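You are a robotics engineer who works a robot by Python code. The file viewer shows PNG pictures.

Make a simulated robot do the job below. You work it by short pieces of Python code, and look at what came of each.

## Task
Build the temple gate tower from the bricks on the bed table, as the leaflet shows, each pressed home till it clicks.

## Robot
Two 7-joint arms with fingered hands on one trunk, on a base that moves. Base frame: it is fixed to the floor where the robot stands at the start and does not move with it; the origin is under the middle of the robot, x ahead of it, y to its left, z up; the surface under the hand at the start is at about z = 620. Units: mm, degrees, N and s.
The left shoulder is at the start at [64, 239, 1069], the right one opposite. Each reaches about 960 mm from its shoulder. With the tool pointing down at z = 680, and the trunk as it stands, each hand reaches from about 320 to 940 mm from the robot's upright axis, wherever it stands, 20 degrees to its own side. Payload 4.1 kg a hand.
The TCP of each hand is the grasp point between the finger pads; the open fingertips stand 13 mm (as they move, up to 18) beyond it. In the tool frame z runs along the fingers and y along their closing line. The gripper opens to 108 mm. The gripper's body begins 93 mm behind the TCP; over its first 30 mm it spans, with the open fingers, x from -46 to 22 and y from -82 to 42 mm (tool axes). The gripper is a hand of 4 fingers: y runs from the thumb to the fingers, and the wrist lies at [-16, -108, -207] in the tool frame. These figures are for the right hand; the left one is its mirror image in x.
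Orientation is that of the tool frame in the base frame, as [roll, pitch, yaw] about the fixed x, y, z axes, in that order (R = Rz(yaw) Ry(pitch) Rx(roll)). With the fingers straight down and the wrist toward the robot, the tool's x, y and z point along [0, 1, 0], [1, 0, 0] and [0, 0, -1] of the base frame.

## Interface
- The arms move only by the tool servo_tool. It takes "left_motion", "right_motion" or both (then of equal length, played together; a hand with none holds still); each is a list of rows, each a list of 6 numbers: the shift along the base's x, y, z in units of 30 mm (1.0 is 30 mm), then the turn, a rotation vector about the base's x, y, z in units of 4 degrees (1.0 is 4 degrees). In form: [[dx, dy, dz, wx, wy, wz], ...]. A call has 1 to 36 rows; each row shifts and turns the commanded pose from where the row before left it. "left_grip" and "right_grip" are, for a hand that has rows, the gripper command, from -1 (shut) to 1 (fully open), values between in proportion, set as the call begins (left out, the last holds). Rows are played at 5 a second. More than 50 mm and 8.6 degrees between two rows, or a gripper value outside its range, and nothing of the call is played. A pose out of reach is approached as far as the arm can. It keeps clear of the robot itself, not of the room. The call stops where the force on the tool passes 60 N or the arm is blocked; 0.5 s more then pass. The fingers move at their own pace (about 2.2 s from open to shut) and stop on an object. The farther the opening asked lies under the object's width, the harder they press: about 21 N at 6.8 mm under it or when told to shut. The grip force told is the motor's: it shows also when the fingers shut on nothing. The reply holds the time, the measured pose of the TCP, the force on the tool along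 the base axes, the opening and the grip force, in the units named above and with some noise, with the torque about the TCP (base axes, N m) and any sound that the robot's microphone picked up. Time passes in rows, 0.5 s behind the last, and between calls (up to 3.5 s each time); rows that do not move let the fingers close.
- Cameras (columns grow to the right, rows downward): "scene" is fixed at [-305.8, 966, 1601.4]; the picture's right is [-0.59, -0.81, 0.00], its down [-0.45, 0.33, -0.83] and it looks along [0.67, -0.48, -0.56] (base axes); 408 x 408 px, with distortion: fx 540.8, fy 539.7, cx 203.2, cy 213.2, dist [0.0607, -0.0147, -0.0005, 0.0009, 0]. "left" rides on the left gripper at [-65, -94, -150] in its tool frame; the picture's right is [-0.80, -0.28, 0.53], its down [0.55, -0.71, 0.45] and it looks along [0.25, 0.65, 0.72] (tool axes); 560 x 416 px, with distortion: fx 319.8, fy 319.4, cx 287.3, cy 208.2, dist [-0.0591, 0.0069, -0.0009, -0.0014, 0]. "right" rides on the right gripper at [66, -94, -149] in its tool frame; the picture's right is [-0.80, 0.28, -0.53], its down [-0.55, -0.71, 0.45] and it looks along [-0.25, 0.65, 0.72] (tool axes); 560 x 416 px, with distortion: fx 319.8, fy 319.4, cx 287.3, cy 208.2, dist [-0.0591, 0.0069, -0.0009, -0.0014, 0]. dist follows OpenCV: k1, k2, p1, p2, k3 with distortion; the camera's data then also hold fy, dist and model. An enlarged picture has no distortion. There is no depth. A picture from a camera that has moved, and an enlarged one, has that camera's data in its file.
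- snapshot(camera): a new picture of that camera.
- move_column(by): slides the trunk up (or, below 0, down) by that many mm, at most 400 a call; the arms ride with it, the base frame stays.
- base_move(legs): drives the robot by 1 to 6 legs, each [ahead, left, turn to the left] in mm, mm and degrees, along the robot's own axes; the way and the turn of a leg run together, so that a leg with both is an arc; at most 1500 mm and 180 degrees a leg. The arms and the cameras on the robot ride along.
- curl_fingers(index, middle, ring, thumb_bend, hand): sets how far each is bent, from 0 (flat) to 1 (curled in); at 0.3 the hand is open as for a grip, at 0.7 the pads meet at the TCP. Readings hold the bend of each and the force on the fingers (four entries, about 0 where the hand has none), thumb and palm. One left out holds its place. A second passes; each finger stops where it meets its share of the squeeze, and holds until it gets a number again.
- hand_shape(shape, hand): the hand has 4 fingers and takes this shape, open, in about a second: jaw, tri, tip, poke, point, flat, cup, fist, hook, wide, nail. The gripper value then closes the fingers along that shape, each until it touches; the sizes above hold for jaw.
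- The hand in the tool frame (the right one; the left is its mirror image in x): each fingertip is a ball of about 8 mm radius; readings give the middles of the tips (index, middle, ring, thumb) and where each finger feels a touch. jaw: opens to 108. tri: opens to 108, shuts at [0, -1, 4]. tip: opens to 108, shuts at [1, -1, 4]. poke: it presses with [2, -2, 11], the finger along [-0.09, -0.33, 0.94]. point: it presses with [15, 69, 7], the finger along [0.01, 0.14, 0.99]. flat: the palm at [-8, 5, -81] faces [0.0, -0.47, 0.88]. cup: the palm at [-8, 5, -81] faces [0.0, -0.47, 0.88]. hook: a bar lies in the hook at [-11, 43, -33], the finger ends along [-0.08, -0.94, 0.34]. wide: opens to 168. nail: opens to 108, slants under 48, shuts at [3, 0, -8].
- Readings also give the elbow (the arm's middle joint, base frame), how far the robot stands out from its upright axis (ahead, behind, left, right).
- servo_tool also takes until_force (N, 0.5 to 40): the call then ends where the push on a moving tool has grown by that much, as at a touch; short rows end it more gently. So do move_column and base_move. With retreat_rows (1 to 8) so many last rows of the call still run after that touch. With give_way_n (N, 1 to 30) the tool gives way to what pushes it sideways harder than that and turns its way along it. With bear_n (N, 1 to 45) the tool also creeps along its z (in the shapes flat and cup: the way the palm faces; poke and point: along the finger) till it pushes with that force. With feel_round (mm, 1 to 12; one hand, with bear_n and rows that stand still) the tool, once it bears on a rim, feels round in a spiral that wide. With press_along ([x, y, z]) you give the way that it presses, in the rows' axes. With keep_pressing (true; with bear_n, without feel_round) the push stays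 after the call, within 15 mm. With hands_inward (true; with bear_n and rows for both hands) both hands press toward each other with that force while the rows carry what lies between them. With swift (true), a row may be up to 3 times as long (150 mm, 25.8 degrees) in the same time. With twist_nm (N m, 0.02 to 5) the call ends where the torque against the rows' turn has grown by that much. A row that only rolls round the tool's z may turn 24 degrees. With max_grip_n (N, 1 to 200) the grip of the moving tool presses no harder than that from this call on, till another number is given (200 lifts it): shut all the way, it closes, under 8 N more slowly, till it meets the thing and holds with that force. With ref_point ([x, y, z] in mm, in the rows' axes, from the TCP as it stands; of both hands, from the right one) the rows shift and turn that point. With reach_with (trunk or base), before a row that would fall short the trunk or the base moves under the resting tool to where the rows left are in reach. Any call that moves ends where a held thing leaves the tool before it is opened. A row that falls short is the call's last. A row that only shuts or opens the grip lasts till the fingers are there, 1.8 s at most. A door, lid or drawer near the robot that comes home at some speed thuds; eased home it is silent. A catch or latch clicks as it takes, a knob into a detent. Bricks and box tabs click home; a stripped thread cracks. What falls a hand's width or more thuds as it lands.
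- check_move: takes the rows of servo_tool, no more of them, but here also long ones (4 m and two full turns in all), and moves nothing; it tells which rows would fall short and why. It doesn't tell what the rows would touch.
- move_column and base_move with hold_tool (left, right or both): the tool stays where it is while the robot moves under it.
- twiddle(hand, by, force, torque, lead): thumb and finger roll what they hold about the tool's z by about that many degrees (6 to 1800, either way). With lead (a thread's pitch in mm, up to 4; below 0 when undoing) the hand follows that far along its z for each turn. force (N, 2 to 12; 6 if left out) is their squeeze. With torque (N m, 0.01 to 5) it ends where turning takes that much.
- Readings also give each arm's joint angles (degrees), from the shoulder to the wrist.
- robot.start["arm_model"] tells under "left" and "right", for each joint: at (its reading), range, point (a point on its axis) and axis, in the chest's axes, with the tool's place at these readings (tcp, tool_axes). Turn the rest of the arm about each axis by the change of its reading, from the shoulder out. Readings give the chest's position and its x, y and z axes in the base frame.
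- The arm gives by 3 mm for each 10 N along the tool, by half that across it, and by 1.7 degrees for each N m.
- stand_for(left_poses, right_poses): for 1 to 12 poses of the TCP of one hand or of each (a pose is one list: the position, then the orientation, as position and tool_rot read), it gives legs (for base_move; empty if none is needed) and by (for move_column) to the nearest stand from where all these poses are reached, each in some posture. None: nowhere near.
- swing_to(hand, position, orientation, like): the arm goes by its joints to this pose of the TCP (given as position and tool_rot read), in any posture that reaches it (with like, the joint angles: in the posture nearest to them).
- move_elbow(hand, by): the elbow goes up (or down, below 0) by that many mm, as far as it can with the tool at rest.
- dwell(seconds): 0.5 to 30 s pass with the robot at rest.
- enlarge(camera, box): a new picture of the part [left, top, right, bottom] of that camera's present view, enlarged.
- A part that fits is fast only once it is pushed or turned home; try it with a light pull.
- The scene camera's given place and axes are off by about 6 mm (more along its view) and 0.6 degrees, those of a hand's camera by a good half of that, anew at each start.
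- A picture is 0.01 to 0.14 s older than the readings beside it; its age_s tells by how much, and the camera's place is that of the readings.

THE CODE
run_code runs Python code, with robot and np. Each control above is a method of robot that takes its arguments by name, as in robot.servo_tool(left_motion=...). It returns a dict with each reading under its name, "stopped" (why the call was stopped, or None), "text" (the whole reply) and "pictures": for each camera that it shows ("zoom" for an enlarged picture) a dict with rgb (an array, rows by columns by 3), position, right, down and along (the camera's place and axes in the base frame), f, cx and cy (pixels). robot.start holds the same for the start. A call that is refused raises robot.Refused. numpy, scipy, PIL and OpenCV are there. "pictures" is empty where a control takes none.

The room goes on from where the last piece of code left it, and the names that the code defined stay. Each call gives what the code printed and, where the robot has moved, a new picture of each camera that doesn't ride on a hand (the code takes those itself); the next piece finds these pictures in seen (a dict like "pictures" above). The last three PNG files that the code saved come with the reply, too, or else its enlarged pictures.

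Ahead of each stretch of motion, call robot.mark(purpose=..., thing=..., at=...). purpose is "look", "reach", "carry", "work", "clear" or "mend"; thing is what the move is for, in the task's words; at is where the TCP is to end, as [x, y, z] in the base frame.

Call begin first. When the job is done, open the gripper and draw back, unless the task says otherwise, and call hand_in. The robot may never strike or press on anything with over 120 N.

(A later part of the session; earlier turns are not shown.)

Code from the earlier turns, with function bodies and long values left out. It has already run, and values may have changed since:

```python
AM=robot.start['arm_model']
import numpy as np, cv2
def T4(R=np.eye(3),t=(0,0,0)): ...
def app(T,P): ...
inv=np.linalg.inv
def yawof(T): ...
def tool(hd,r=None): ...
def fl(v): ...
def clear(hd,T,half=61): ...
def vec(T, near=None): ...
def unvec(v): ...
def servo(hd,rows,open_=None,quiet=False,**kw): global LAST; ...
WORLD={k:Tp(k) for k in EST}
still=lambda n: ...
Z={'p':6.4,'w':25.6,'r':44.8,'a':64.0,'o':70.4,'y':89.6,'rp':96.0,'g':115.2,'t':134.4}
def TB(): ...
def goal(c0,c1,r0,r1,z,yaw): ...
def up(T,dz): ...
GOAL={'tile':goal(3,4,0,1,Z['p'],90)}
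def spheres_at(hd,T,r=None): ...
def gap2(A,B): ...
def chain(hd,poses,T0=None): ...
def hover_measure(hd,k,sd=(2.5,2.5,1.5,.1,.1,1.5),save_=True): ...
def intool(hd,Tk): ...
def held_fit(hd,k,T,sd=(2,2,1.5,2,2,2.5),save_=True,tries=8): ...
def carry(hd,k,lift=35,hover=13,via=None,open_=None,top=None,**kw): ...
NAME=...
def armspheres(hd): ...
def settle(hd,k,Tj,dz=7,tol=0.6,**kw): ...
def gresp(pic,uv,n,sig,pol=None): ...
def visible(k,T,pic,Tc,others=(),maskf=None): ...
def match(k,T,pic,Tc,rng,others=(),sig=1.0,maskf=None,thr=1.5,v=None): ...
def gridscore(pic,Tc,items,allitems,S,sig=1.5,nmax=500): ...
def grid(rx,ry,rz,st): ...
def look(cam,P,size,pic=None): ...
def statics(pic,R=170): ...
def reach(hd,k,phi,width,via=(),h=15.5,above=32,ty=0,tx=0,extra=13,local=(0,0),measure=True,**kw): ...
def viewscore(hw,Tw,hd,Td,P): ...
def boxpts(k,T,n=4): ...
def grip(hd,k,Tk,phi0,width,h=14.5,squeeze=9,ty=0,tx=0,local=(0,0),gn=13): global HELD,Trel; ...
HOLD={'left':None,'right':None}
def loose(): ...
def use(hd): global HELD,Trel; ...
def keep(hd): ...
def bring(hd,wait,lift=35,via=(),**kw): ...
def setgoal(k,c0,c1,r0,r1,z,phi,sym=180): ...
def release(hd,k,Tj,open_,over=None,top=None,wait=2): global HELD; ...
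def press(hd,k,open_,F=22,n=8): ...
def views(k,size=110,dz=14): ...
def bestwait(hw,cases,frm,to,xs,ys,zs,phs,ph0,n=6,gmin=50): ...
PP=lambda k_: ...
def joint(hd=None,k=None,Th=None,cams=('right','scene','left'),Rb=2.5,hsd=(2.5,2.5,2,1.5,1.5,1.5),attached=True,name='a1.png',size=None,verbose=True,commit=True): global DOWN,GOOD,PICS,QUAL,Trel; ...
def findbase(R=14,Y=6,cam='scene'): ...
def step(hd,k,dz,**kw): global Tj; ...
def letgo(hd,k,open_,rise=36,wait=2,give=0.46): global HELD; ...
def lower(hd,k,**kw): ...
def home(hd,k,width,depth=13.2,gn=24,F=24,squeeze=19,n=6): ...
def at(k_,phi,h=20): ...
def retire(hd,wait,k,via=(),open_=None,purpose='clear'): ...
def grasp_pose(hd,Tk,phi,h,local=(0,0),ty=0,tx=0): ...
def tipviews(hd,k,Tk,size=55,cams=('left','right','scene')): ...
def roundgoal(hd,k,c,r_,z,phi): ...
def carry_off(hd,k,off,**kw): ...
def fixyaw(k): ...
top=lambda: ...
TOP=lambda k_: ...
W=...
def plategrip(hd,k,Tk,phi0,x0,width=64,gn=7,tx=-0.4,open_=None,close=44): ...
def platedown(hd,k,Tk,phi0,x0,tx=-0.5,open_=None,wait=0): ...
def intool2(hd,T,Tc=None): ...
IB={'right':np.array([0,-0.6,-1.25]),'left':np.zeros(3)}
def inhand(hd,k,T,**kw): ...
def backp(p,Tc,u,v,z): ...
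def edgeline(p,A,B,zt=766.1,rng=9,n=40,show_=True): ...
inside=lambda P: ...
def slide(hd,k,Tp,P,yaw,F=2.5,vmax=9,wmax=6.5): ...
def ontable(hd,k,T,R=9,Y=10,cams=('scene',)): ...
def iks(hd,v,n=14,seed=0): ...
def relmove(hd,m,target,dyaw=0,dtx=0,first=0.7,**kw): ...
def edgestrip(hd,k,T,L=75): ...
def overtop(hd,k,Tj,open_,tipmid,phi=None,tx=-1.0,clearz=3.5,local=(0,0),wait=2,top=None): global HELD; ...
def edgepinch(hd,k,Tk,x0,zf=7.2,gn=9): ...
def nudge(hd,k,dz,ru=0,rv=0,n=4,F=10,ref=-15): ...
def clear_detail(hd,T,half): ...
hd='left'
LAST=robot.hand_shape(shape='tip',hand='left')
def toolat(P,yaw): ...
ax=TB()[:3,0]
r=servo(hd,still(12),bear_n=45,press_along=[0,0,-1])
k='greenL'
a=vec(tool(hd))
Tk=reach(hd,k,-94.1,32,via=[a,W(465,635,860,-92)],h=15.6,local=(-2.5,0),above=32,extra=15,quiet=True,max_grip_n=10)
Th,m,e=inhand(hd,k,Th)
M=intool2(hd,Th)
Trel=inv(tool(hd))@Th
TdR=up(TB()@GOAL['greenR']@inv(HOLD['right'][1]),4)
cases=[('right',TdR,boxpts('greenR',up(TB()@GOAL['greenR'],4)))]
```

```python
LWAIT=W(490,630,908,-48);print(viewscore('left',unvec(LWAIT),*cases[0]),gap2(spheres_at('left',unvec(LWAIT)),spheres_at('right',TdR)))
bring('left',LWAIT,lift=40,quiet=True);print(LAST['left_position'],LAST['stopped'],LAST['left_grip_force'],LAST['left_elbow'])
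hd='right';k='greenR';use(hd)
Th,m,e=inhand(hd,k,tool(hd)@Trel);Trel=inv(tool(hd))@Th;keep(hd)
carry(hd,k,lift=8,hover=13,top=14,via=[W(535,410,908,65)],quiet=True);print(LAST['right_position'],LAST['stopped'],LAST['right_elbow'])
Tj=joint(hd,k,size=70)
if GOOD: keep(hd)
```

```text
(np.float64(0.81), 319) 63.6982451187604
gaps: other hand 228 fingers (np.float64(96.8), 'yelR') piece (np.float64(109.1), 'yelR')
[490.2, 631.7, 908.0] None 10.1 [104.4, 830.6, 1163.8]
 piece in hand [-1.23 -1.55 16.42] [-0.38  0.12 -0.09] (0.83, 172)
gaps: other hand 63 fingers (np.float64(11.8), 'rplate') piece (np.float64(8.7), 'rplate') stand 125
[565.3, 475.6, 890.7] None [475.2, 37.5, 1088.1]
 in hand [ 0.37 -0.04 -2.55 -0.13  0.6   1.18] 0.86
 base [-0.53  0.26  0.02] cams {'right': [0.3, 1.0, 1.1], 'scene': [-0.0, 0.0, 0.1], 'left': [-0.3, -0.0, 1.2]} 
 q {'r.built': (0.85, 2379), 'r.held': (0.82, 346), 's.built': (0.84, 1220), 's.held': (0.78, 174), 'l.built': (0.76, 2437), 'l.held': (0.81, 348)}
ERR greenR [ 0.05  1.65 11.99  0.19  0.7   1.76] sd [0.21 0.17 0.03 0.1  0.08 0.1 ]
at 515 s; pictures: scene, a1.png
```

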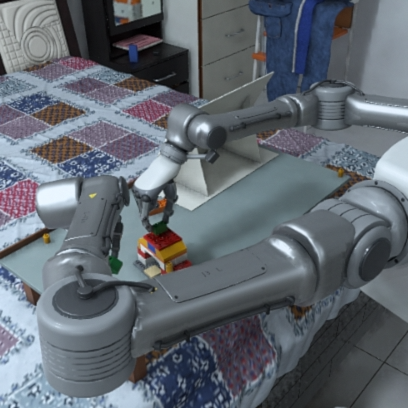

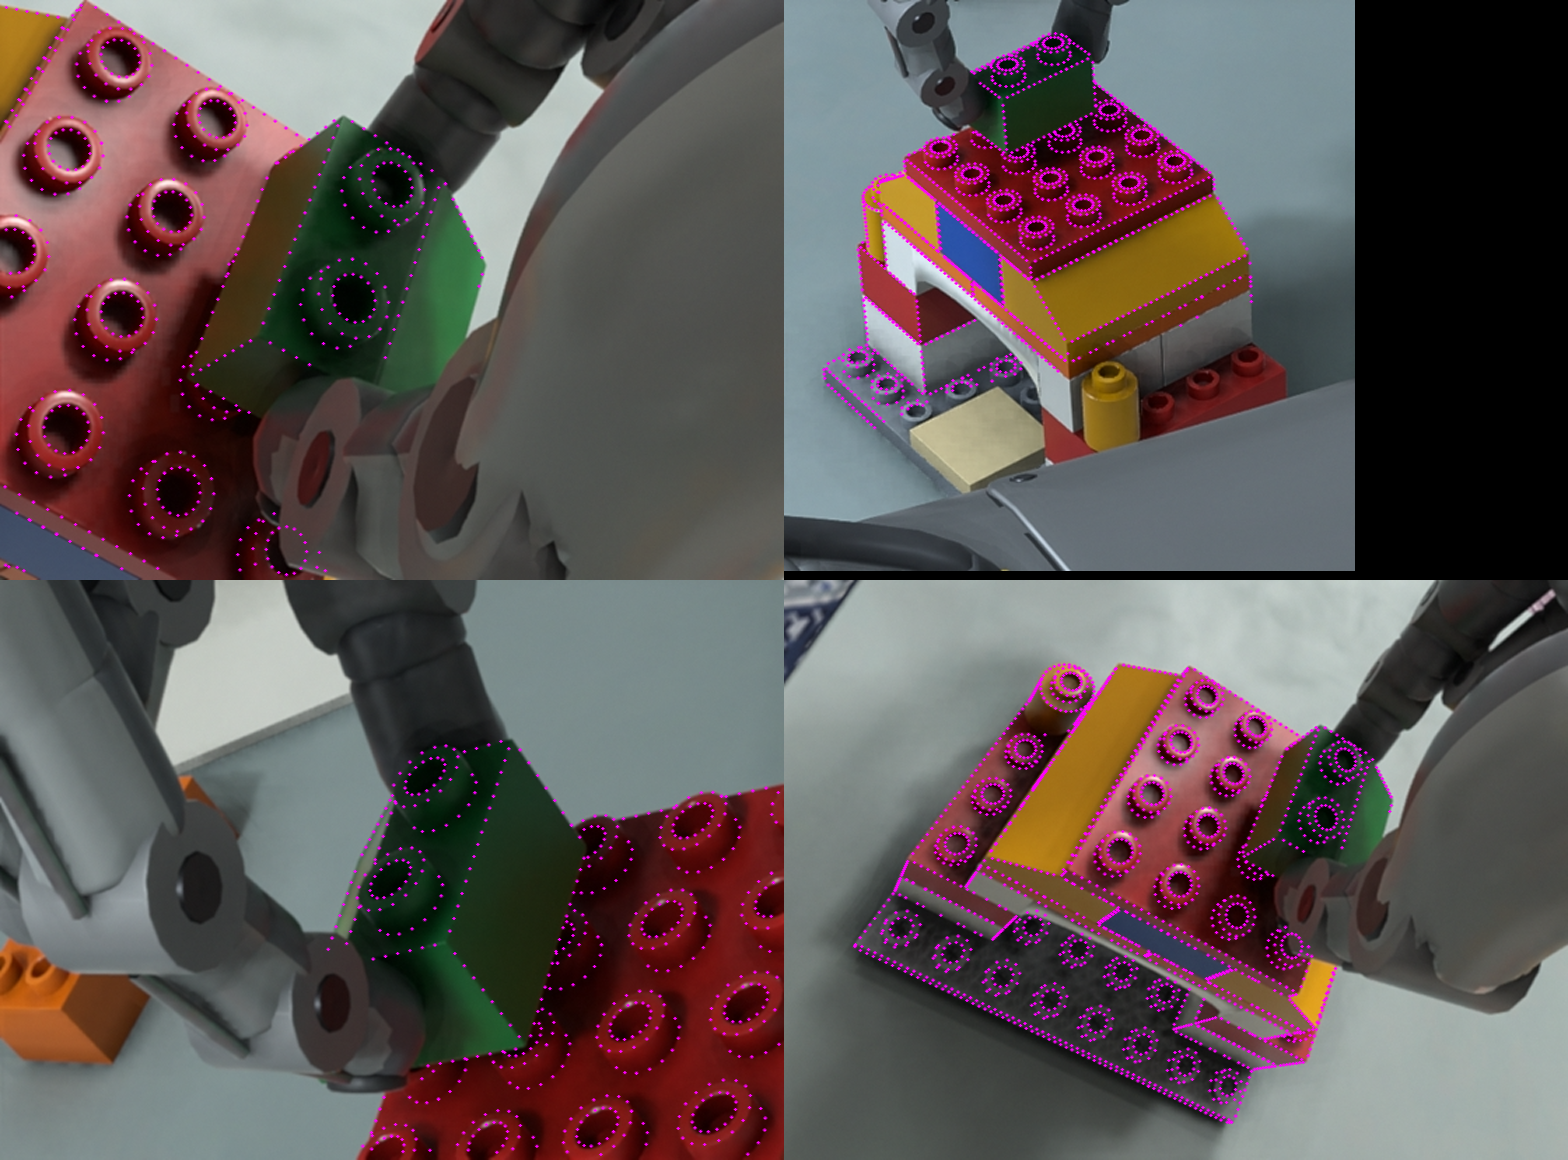

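```python
ok=lower(hd,k,size=70)
print(LAST['right_touch'],LAST['right_finger forces'])
if ok: c,Tk=home(hd,k,32,depth=12,F=19,squeeze=17,gn=20);print(LAST['right_touch'],LAST['right_fingertips'])
```

```text
pos [566.1, 473.8, 885.6] F [0.3, -1.1, 0.5] grip 9.7 None 
 in hand [-0.11  1.76 -0.32 -0.43  0.14 -0.45] 0.85
 base [ 0.09 -0.08  0.07] cams {'right': [0.5, -0.8, 1.2], 'scene': [-0.0, 0.0, 0.1], 'left': [-0.2, 0.0, 1.4]} 
 q {'r.built': (0.84, 2321), 'r.held': (0.83, 346), 's.built': (0.83, 1237), 's.held': (0.78, 176), 'l.built': (0.75, 2539), 'l.held': (0.85, 348)}
ERR greenR [ 0.87 -0.2   6.6  -0.65 -0.28 -0.26] sd [0.21 0.17 0.03 0.09 0.08 0.1 ]
pos [564.5, 473.1, 881.8] F [1.2, 0.6, 2.0] grip 9.8 None 
 in hand [-0.09 -0.71  2.08  0.24 -1.3  -0.49] 0.84
 base [-0.17 -0.3  -0.06] cams {'right': [1.1, -0.1, 0.4], 'scene': [-0.0, 0.0, 0.2], 'left': [-0.3, 0.1, 1.5]} 
 q {'r.built': (0.85, 2412), 'r.held': (0.87, 340), 's.built': (0.83, 1144), 's.held': (0.86, 179), 'l.built': (0.75, 2451), 'l.held': (0.83, 352)}
ERR greenR [ 0.04 -0.09  3.53 -0.34 -1.21 -0.04] sd [0.21 0.17 0.03 0.09 0.08 0.1 ]
in the lead-in: True
[[1.1, 15.8, 4.1], None, None, [-0.9, -15.8, 2.9]] [9.0, 0.0, 0.1, 0.0, 8.4, 0.0]
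press [563.7, 473.9, 876.8] F [-0.9, -2.2, 17.7] grip 19.8 gap 27.2 None CLICK
 base [-0.78 -0.34  0.62] cams {'right': [-0.0, -1.4, -0.1], 'scene': [0.0, 0.0, 0.2], 'left': [-0.9, 0.4, 0.4]} 
 q {'r.built': (0.86, 2362), 'r.held': (0.82, 308), 's.built': (0.86, 1214), 's.held': (0.78, 156), 'l.built': (0.75, 2490), 'l.held': (0.82, 324)}
ERR greenR [ 0.11 -0.08  0.   -0.57 -0.21 -0.33] sd [0.21 0.17 0.03 0.1  0.08 0.1 ]
[[0.5, 15.8, 4.2], None, None, [0.6, -17.2, 4.1]] [[0.7, 20.3, 4.4], [-8.4, -3.2, -64.0], [-27.2, -4.0, -70.8], [-0.5, -20.9, 0.8]]
at 520 s; pictures: scene, a1.png
```

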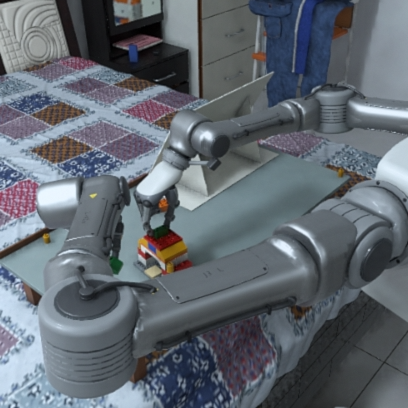

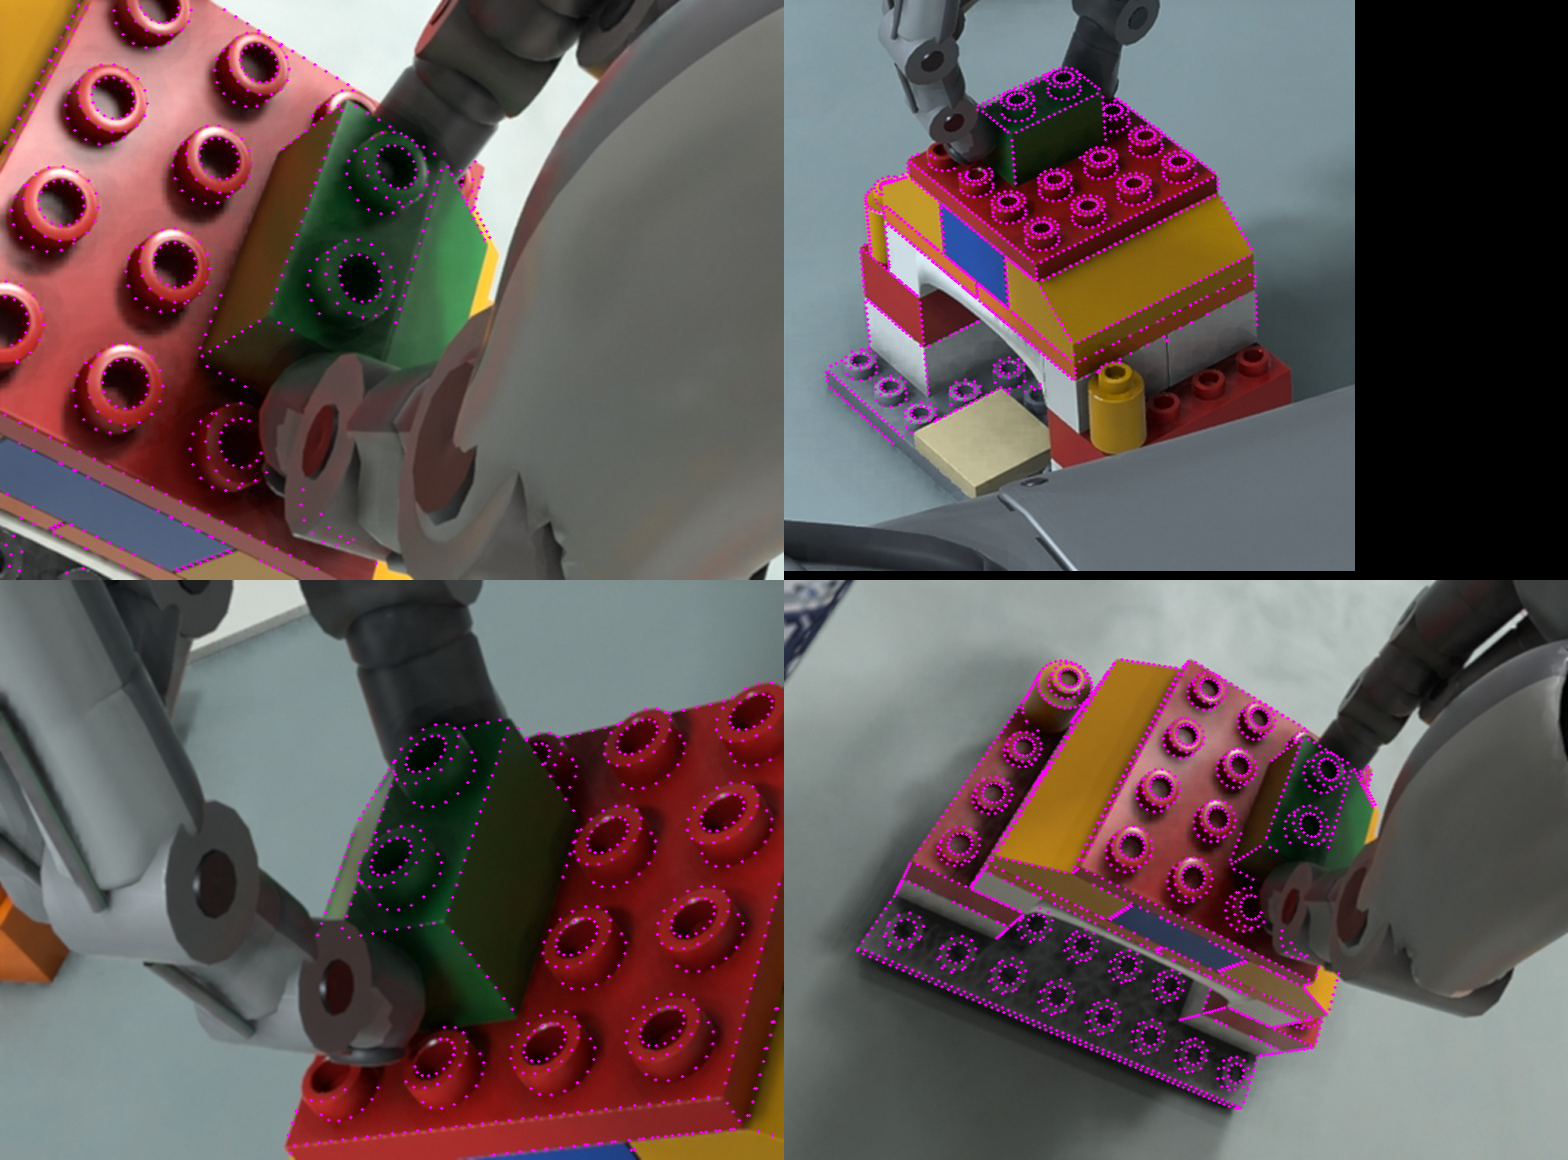

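```python
letgo(hd,k,46,rise=36)
joint()
k='orange'
for ph in (-8.3,):
    for ty,tx in ((0,0),(0,4),(-6,0),(6,0)):
        g=grasp_pose(hd,WORLD[k],ph,15,(0,0),ty,tx);a=g.copy();a[2]+=32
        print(ph,ty,tx,chain(hd,[W(600,400,915,60),W(700,360,870,10),a,g]),round(clear(hd,unvec(g),31),1),round(clear(hd,unvec(a),31),1))
g=grasp_pose(hd,WORLD[k],-8.3,15);print(iks('right',g))
clear_detail(hd,unvec(g),31)
print(AM['right']['range'])
```

```text
off [565.4, 473.4, 912.5] rose 35.7 [-0.3, -0.7, 0.6] None []
 base [0.11 0.22 0.07] cams {'right': [1.2, 0.7, 1.4], 'scene': [0.0, 0.0, 0.1], 'left': [-0.0, 0.4, -0.9]} 
 q {'r.built': (0.86, 2160), 's.built': (0.85, 1297), 'l.built': (0.78, 2318)}
-8.3 0 0 every row is in reach 14.7 6.0
-8.3 0 4 every row is in reach 10.4 2.5
-8.3 -6 0 every row is in reach 19.6 12.7
-8.3 6 0 every row is in reach 11.3 0.4
[(array([  62.,  -20.,    9.,   47.,  150.,   73., -147.]), 3, array([388., 155., 959.])), (array([ 75.,  -1., -75.,  50.,  37., -71.,  82.]), 22, array([ 446.,   91., 1018.])), (array([ 76.,  -0., -78.,  50.,  39., -71.,  84.]), 23, array([ 449.,   90., 1024.])), (array([  91.,   -1.,  -97.,   28., -107.,   56., -112.]), 22, array([ 456.,  120., 1102.])), (array([  91.,   -1.,  -97.,   28., -107.,   56., -112.]), 22, array([ 456.,  120., 1102.])), (array([ 76.,  -1., -76.,  50.,  37., -71.,  83.]), 22, array([ 447.,   91., 1021.])), (array([ 78.,   1., -82.,  51.,  43., -69.,  86.]), 24, array([ 453.,   88., 1035.]))]
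14.7 [-10.  25. -85.  38.] [795. 341. 868.] [831. 308. 889.]
27.5 [  0.  45. -55.  24.] [816. 348. 838.] [850. 313. 853.]
46.3 [ -12.  -50. -140.   48.] [721. 350. 923.] [791. 299. 959.]
46.4 [  0.  39. -25.  20.] [811. 349. 808.] [860. 315. 836.]
48.9 [ -16. -108. -207.   68.] [663. 354. 990.] [ 752.  290. 1030.]
[[-66.0, 170.0], [-23.0, 147.0], [-147.0, 147.0], [2.0, 144.0], [-164.0, 164.0], [-115.0, 115.0], [-172.0, 172.0]]
at 522 s; pictures: scene, a1.png
```

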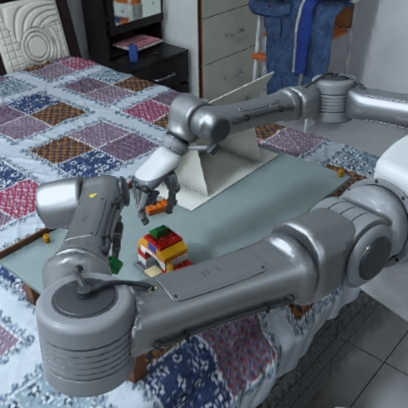

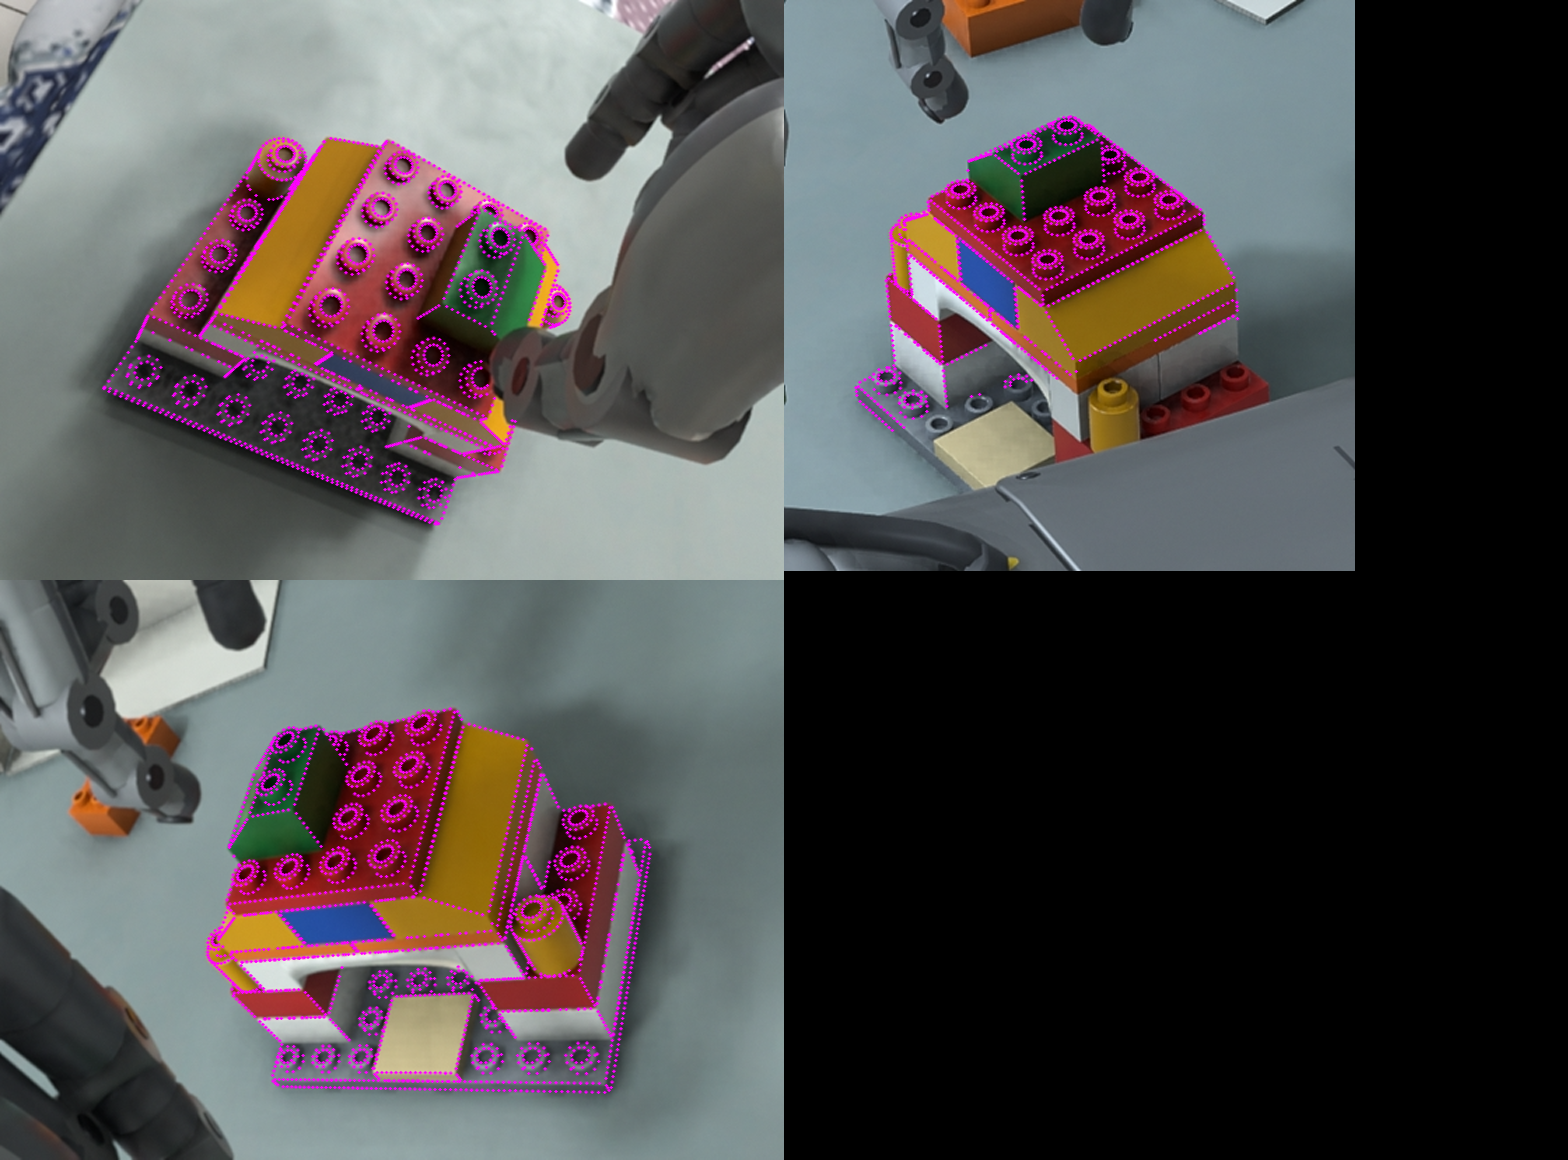

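```python
k='goldD'
a=vec(tool(hd));a[1]-=50;a[3]-=6
via=[a,W(560,200,900,50),W(590,-130,845,12)]
g=grasp_pose(hd,WORLD[k],8,15);print(chain(hd,via+[g]))
reach(hd,k,8,15,via=via,h=15,above=30,extra=17,measure=False,quiet=True,max_grip_n=7)
print(LAST['right_position'],LAST['right_joint angles'],LAST['right_elbow'],LAST['right_fingertips'])
T=WORLD[k];z=look(hd,app(T,[0,0,12]),70);Gd=grid(14,14,1.6,0.8);sc=gridscore(z,z['Tc'],[(k,T)],[(k,T)],Gd,sig=1.8,nmax=250)-0.8*Gd[:,2]**2;print(Gd[sc.argmax()])
WORLD[k]=T4(t=Gd[sc.argmax()])@T
Tk=hover_measure(hd,k,sd=(1.5,1.5,1,.1,.1,.1));print(intool(hd,Tk))
```

```text
every row is in reach
gaps: other hand 63 fingers (np.float64(14.9), 'greenR') rows 19
[595.4, -177.4, 813.4] [38.6, 84.8, -60.9, 122.6, 41.8, -45.5, 59.9] [213.8, -396.3, 1105.3] [[-0.2, 22.9, 4.0], [-8.3, -4.4, -50.8], [-26.6, -8.0, -59.9], [-2.4, -24.3, 2.6]]
[-1.6 -0.8  1.6]
  goldD seen [-0.04  0.25  0.23  0.09 -0.01 -0.  ] (np.float64(4.3), 0.64, 96)
[-2.51 -2.04 47.72]
at 527 s; pictures: scene, a1.png
```

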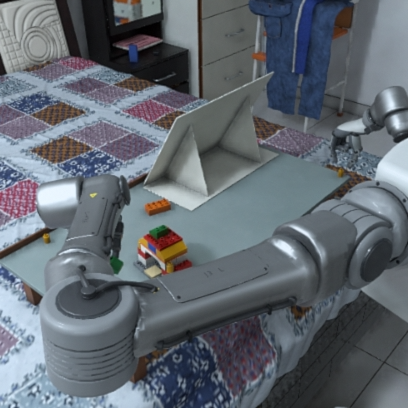

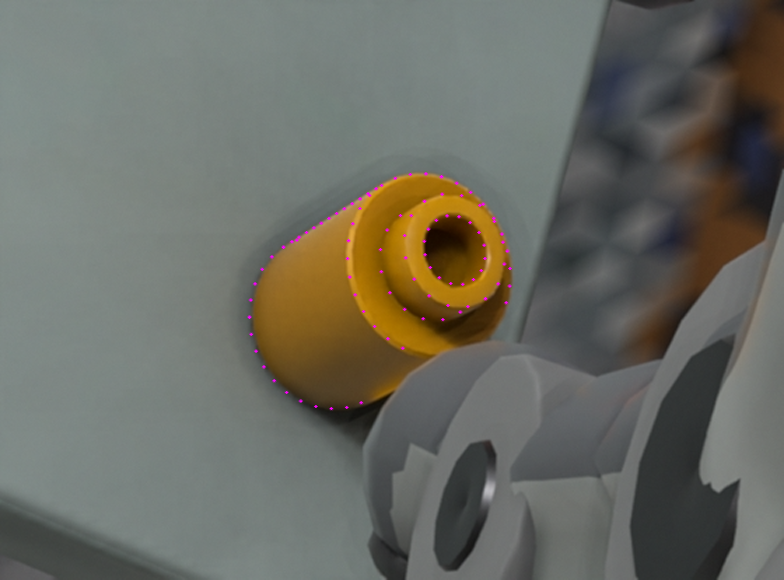

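```python
m=intool2(hd,Tk)[:3,3]+IB[hd];print(m)
r=relmove(hd,m,[0.5,-0.6,18.2],vmax=8,until_force=3,quiet=True);print(r['right_position'],r['stopped'],r.get('right_touch'),r['right_fingertips'])
Tk2,m,e=inhand(hd,k,Tk,sd=(1.5,1.5,1,.1,.1,.1))
tipviews(hd,k,Tk2,cams=('right',))
```

```text
[-1.09 -0.61 48.06]
[594.4, -178.2, 782.7] None None [[-0.2, 22.9, 4.0], [-8.3, -4.4, -50.8], [-26.6, -8.0, -59.9], [-2.4, -24.3, 2.6]]
 piece in hand [ 1.15 -1.76 16.07] [ 0.01 -0.28  8.  ] (0.71, 111)
at 530 s; pictures: scene, a1.png
```

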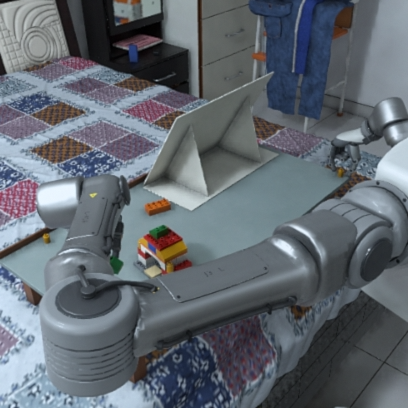

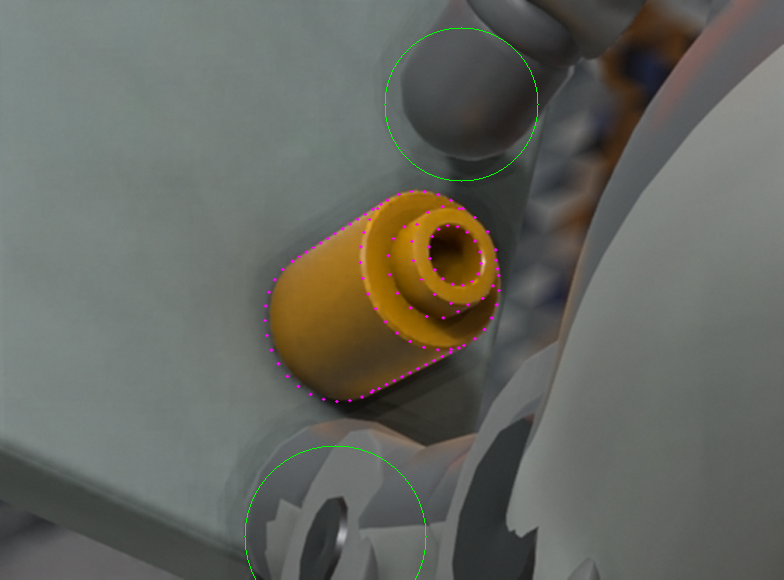

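```python
d=tool(hd)[:3,:3]@np.array([0.5,-0.9,-1.0])
r=servo(hd,[fl(np.r_[d/30,0,0,0])]+still(4),open_=5,max_grip_n=7,quiet=True);print(r['right_finger_gap'],r['right_grip_force'],r.get('right_touch'),r['right_fingertips'])
assert 11<r['right_finger_gap']<18
Th,m,e=inhand(hd,k,Tk2,sd=(1.5,1.5,1,1,1,.1));Trel=inv(tool(hd))@Th;HELD=k;keep(hd)
GOAL['orange']=goal(2,5,2,3,Z['g'],90)
TdL=up(TB()@GOAL['greenL']@inv(HOLD['left'][1]),4)
cases=[('left',TdL,boxpts('greenL',up(TB()@GOAL['greenL'],4))),('left',at('orange',-87,15),boxpts('orange',up(TB()@GOAL['orange'],4)))]
bestwait('right',cases,tool('right')[:3,3],np.array([527,480,930.]),range(460,560,20),range(280,380,20),(905,925,945),(5,15,26,40),40,n=8)
```

```text
15.5 7.0 [[-0.3, 8.2, 3.1], None, None, [0.4, -7.9, 4.2]] [[0.9, 13.6, 4.6], [-8.9, -3.5, -58.6], [-27.0, -6.4, -66.7], [0.4, -14.0, 3.0]]
 piece in hand [ 1.21 -1.52 16.74] [0.19 0.04 7.99] (0.77, 69)
   (0.23, [0.94, 0.97], 249, 53, 689, 520, 340, 945, 5)
   (0.23, [0.94, 0.94], 270, 52, 695, 500, 340, 945, 15)
   (0.23, [0.94, 0.94], 269, 54, 698, 480, 340, 925, 15)
   (0.23, [0.94, 0.94], 251, 71, 689, 500, 320, 925, 5)
   (0.23, [0.94, 0.94], 245, 52, 689, 500, 340, 925, 5)
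   (0.23, [0.94, 0.94], 244, 55, 695, 480, 340, 905, 5)
   (0.22, [0.94, 0.94], 283, 55, 704, 480, 340, 945, 15)
   (0.22, [0.94, 0.94], 282, 61, 710, 460, 340, 925, 15)
at 531 s; pictures: scene, a1.png
```

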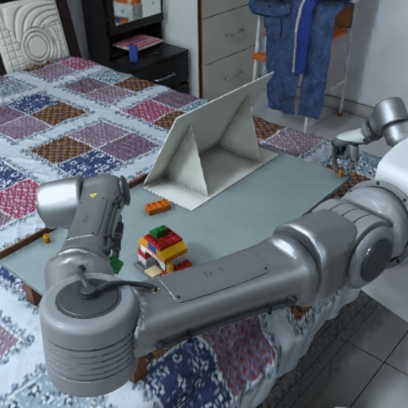

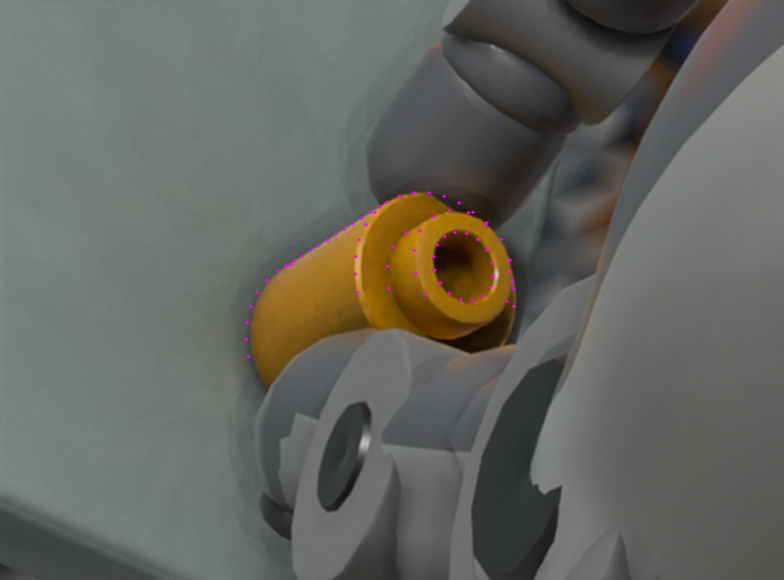

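```python
Trel[:3,3]+=2.0*np.array([-0.25,0.65,0.72]);keep(hd)
RWAIT=W(495,325,925,12)
bring('right',RWAIT,lift=40,via=[W(560,0,870,10)],quiet=True);print(LAST['right_position'],LAST['stopped'],LAST['right_grip_force'],LAST['right_elbow'],LAST['right_joint angles'])
hd='left';k='greenL';use(hd)
Th,m,e=inhand(hd,k,tool(hd)@Trel);Trel=inv(tool(hd))@Th;keep(hd)
carry_off(hd,k,(-5.5,0),lift=2,hover=13,top=16,via=[W(515,530,912,-80)],quiet=True);print(LAST['left_position'],LAST['stopped'],LAST['left_elbow'])
Tj=joint(hd,k,size=70)
if GOOD: keep(hd)
```

```text
gaps: other hand 222 fingers (np.float64(115.6), 'rplate') piece (np.float64(115.1), 'rplate')
[492.6, 325.0, 925.1] None 7.3 [485.1, -43.0, 1112.6] [83.5, 22.8, -78.3, 127.7, 47.0, -99.7, 106.2]
 piece in hand [-1.57  0.44 18.18] [-1.06  0.66  1.31] (0.78, 177)
gaps: other hand 62 fingers (np.float64(10.3), 'greenR') piece (np.float64(5.5), 'greenR') stand 228
[532.1, 470.1, 892.0] None [259.6, 779.3, 1031.1]
 in hand [ 0.72  0.84 -0.55 -0.39  0.16  0.85] 0.86
 base [ 0.26 -0.21 -0.03] cams {'right': [-0.8, -0.3, 1.0], 'scene': [-0.0, 0.0, 0.2], 'left': [0.7, 0.1, 1.1]} 
 q {'r.built': (0.85, 2274), 'r.held': (0.84, 384), 's.built': (0.81, 821), 's.held': (0.82, 177), 'l.built': (0.75, 2031), 'l.held': (0.87, 332)}
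ERR greenL [-4.47 -0.58 13.51 -0.88 -0.25  1.2 ] sd [0.22 0.18 0.04 0.12 0.14 0.1 ]
at 538 s; pictures: scene, a1.png
```

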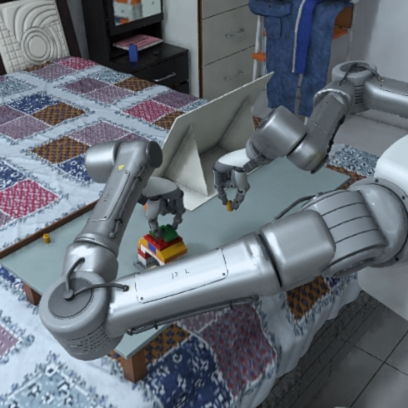

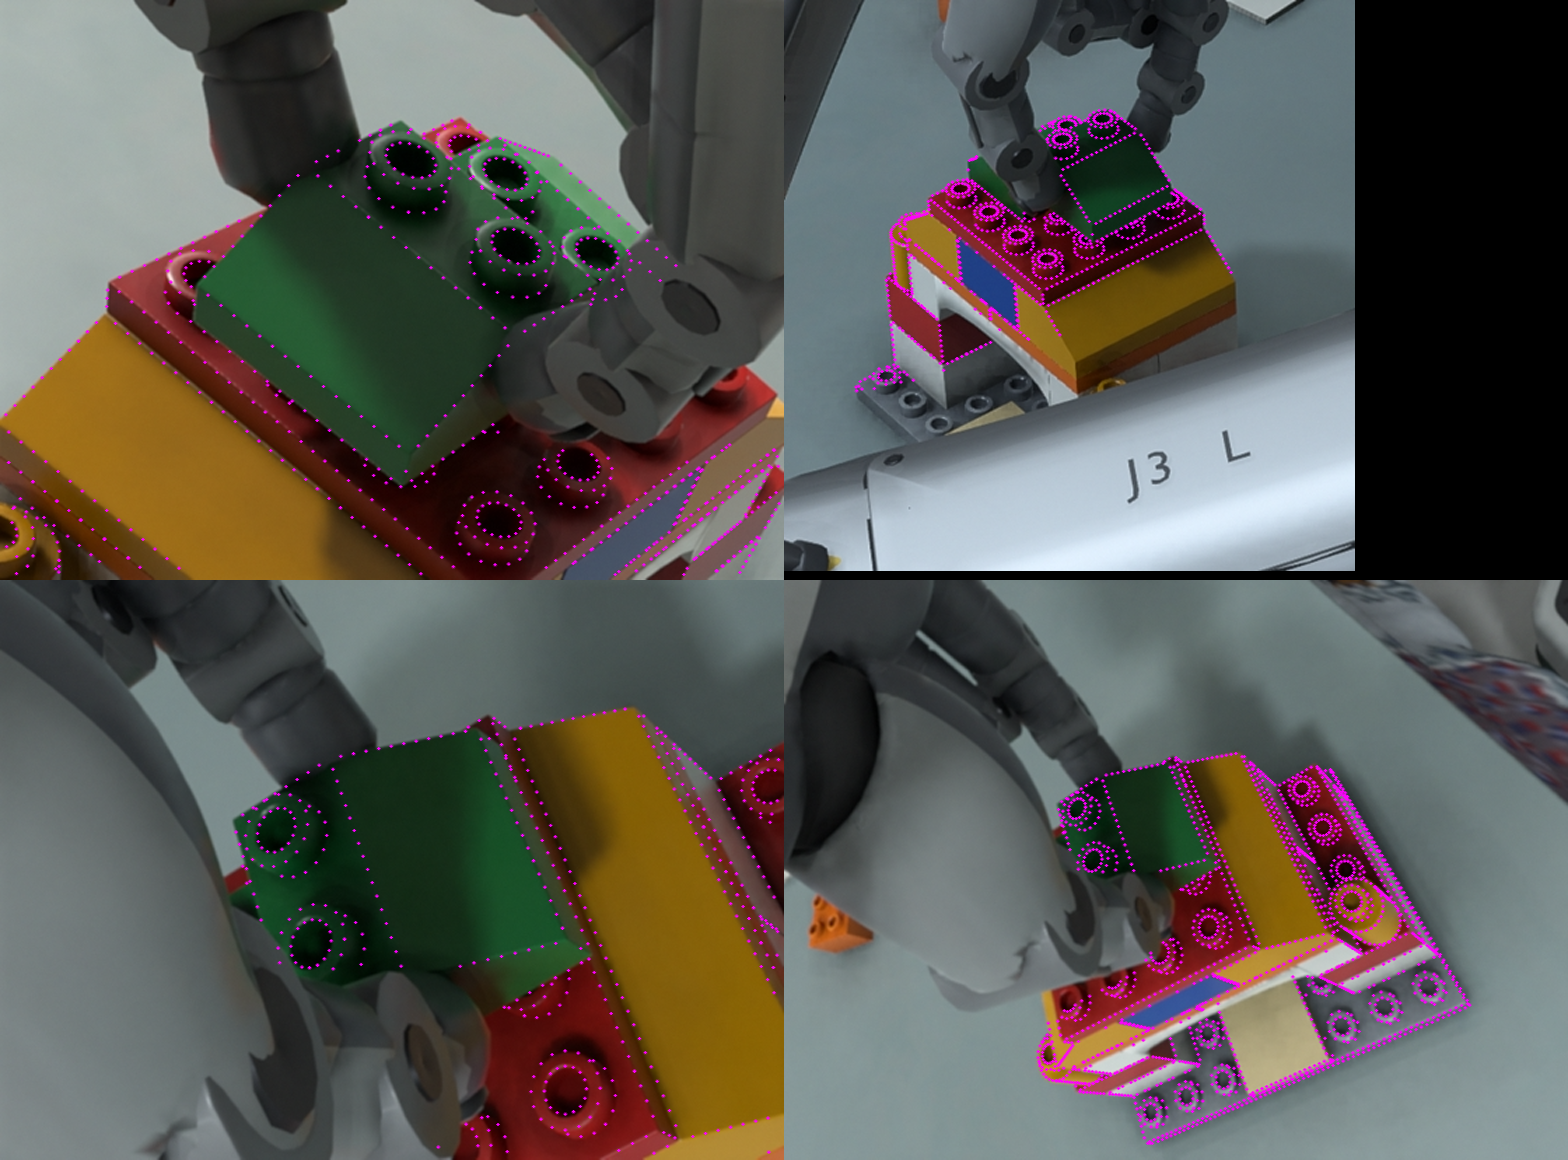

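```python
e=step(hd,k,6.8,vmax=4,off=(-0.9,0),until_force=3,size=70,name=None)
ok=lower(hd,k,size=70)
print(LAST['left_touch'],LAST['left_finger forces'])
if ok: c,Tk=home(hd,k,32,depth=12,F=19,squeeze=17,gn=20);print(LAST['left_touch'],LAST['left_fingertips'])
```

```text
pos [535.0, 472.6, 884.5] F [-0.5, 0.4, -0.7] grip 9.9 None 
 in hand [-0.35 -1.21  1.45 -0.43  0.06 -0.28] 0.8
 base [-0.06  0.06 -0.  ] cams {'right': [-0.8, -0.3, 0.9], 'scene': [-0.0, 0.0, 0.1], 'left': [1.1, 0.0, 0.7]} 
 q {'r.built': (0.85, 2358), 'r.held': (0.81, 378), 's.built': (0.77, 694), 's.held': (0.88, 183), 'l.built': (0.71, 1953), 'l.held': (0.8, 344)}
ERR greenL [-1.24  0.45  6.71 -0.29  0.11 -0.  ] sd [0.22 0.18 0.04 0.13 0.15 0.11]
pos [537.0, 471.8, 881.4] F [1.0, 0.9, 2.2] grip 10.6 None 
 in hand [-0.    0.31  0.87 -0.35  0.03  0.04] 0.85
 base [-0.19  0.06 -0.08] cams {'right': [-0.7, -0.3, 0.9], 'scene': [-0.0, 0.0, 0.2], 'left': [-0.1, 0.3, 0.1]} 
 q {'r.built': (0.83, 2283), 'r.held': (0.82, 386), 's.built': (0.79, 738), 's.held': (0.91, 183), 'l.built': (0.73, 2007), 'l.held': (0.85, 346)}
ERR greenL [-0.11  0.07  3.4   0.09 -0.11  0.19] sd [0.22 0.18 0.04 0.13 0.15 0.1 ]
in the lead-in: True
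[[-0.6, 15.5, 4.3], None, None, [1.2, -16.3, 3.1]] [9.1, 0.0, 0.0, 0.1, 9.3, 0.1]
press [535.5, 471.5, 877.6] F [-2.5, 1.4, 18.0] grip 19.7 gap 27.2 None CLICK
 POOR FIT, not kept
 base [-1.68 -1.34 -3.82] cams {'right': [-0.8, -0.4, 0.8], 'scene': [-0.0, 0.0, 0.2], 'left': [-0.3, -1.6, -0.7]} 
 q {'r.built': (0.83, 2229), 'r.held': (0.87, 370), 's.built': (0.8, 803), 's.held': (0.82, 178), 'l.built': (0.45, 2129), 'l.held': (0.72, 340)}
ERR greenL [-0.15 -0.09  0.17 -0.14 -0.19 -0.26] sd [0.22 0.18 0.04 0.15 0.16 0.12]
[[-1.7, 15.3, 4.3], None, None, [1.4, -16.2, 3.4]] [[-2.9, 17.9, 3.8], [8.8, -2.2, -64.3], [27.6, -4.5, -71.0], [1.4, -22.7, 3.2]]
at 543 s; pictures: scene, a1.png
```

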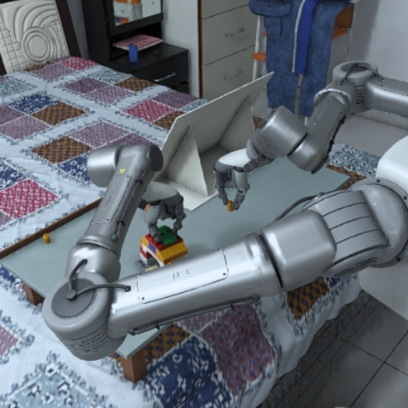

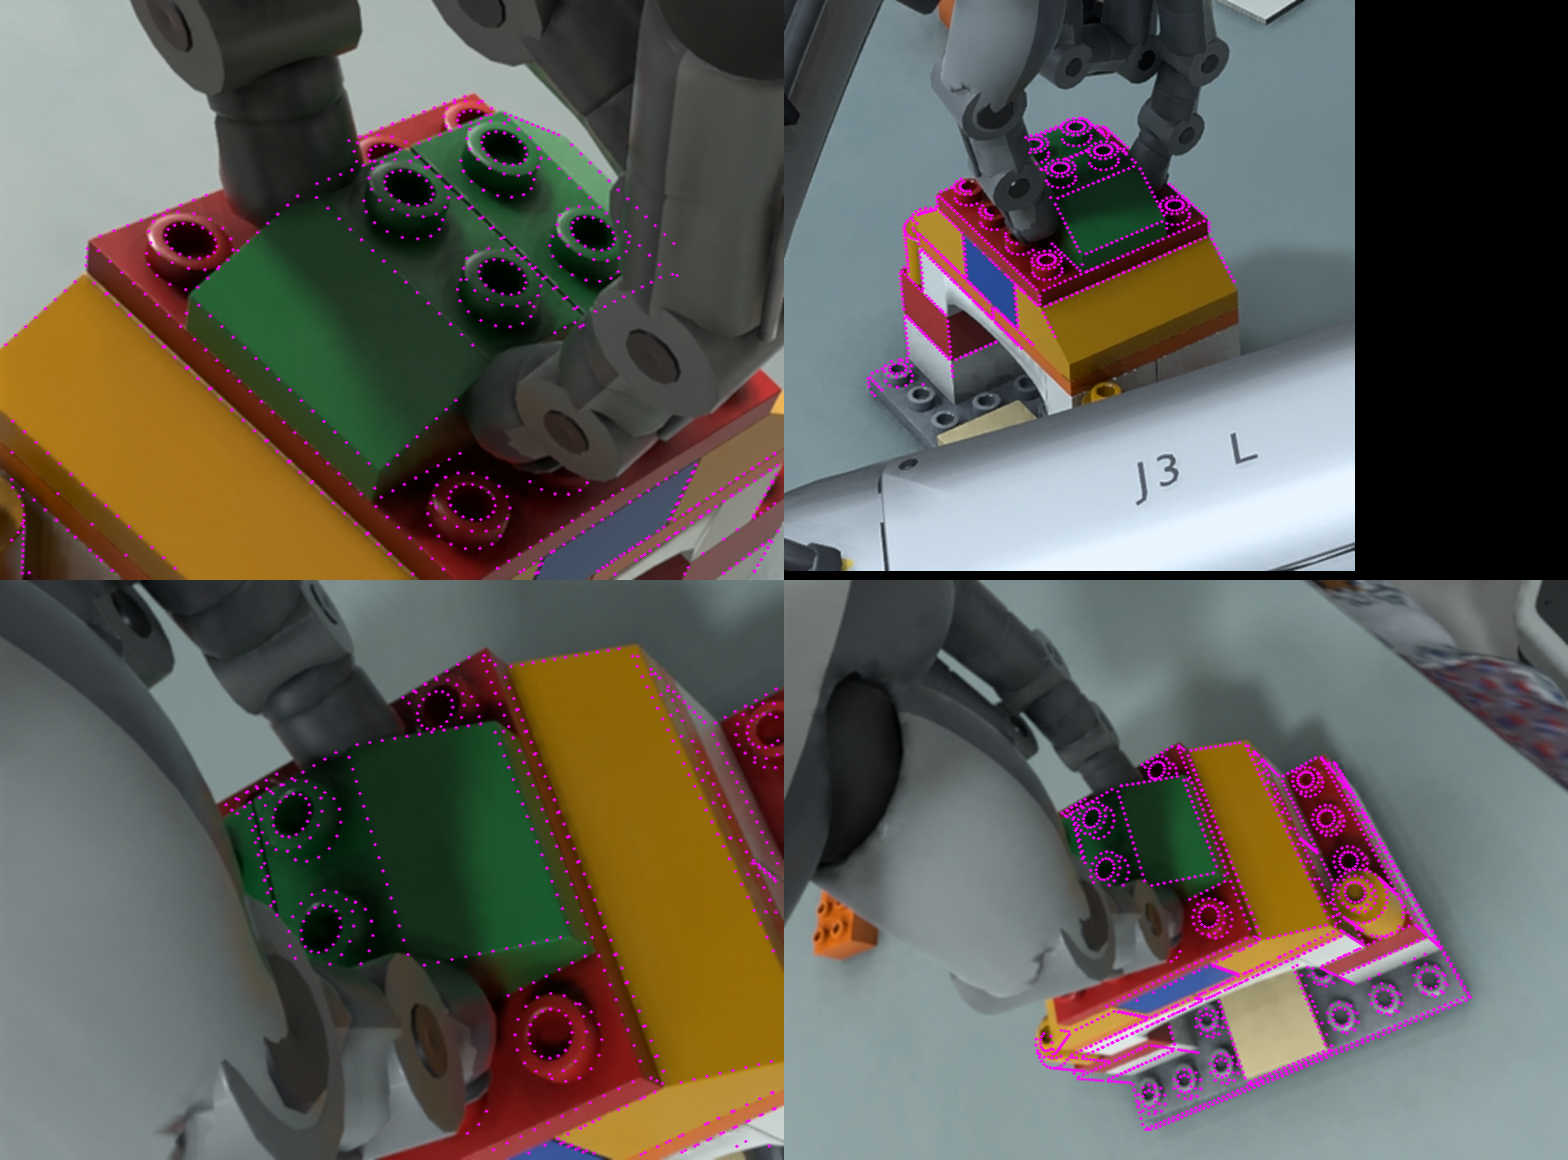

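```python
letgo(hd,k,46,rise=38)
WORLD['base']=findbase(R=8,Y=7);joint()
print(TB()[:3,3].round(1),round(yawof(TB()),2))
k='orange'
for ph in (-8.3,-98.3):
    for ty,tx in ((0,0),(-6,0),(6,0)):
        g=grasp_pose(hd,WORLD[k],ph,15,(0,0),ty,tx);a=g.copy();a[2]+=30
        print(ph,ty,tx,chain(hd,[W(640,470,915,(ph-87)/2),a,g]),round(clear(hd,unvec(g),31 if ph>-20 else 47),1),round(clear(hd,unvec(a),31 if ph>-20 else 47),1),round(gap2(spheres_at(hd,unvec(g)),spheres_at('right',tool('right')))))
```

```text
off [536.3, 471.4, 915.8] rose 38.2 [0.4, 0.6, 0.1] None []
[(143, [-1.6, -0.8], -3.25), (139, [-1.6, -0.8], -4.0), (138, [-1.6, -0.8], -4.75), (131, [-1.6, -0.8], -2.5)]
 base [ 0.17 -0.06 -0.71] cams {'right': [-1.0, -1.3, 1.0], 'scene': [0.0, -0.0, 0.1], 'left': [1.6, -0.5, -0.4]} 
 q {'r.built': (0.87, 2166), 's.built': (0.86, 815), 'l.built': (0.76, 2049)}
[549.  472.  766.1] -0.88
-8.3 0 0 every row is in reach 25.9 19.9 66
-8.3 -6 0 every row is in reach 30.3 24.8 79
-8.3 6 0 every row is in reach 19.6 13.4 56
-98.3 0 0 every row is in reach 20.4 8.2 186
-98.3 -6 0 left hand would fall short: row 2, 3 (row 2: the arm is stretched; short by 6.0 mm and 0.0 degrees; the last pose is in reach with the trunk moved by -100.0 mm; with reach_with the robot looks for a p 12.9 1.2 198
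-98.3 6 0 every row is in reach 28.1 15.9 177
at 545 s; pictures: scene, a1.png
```

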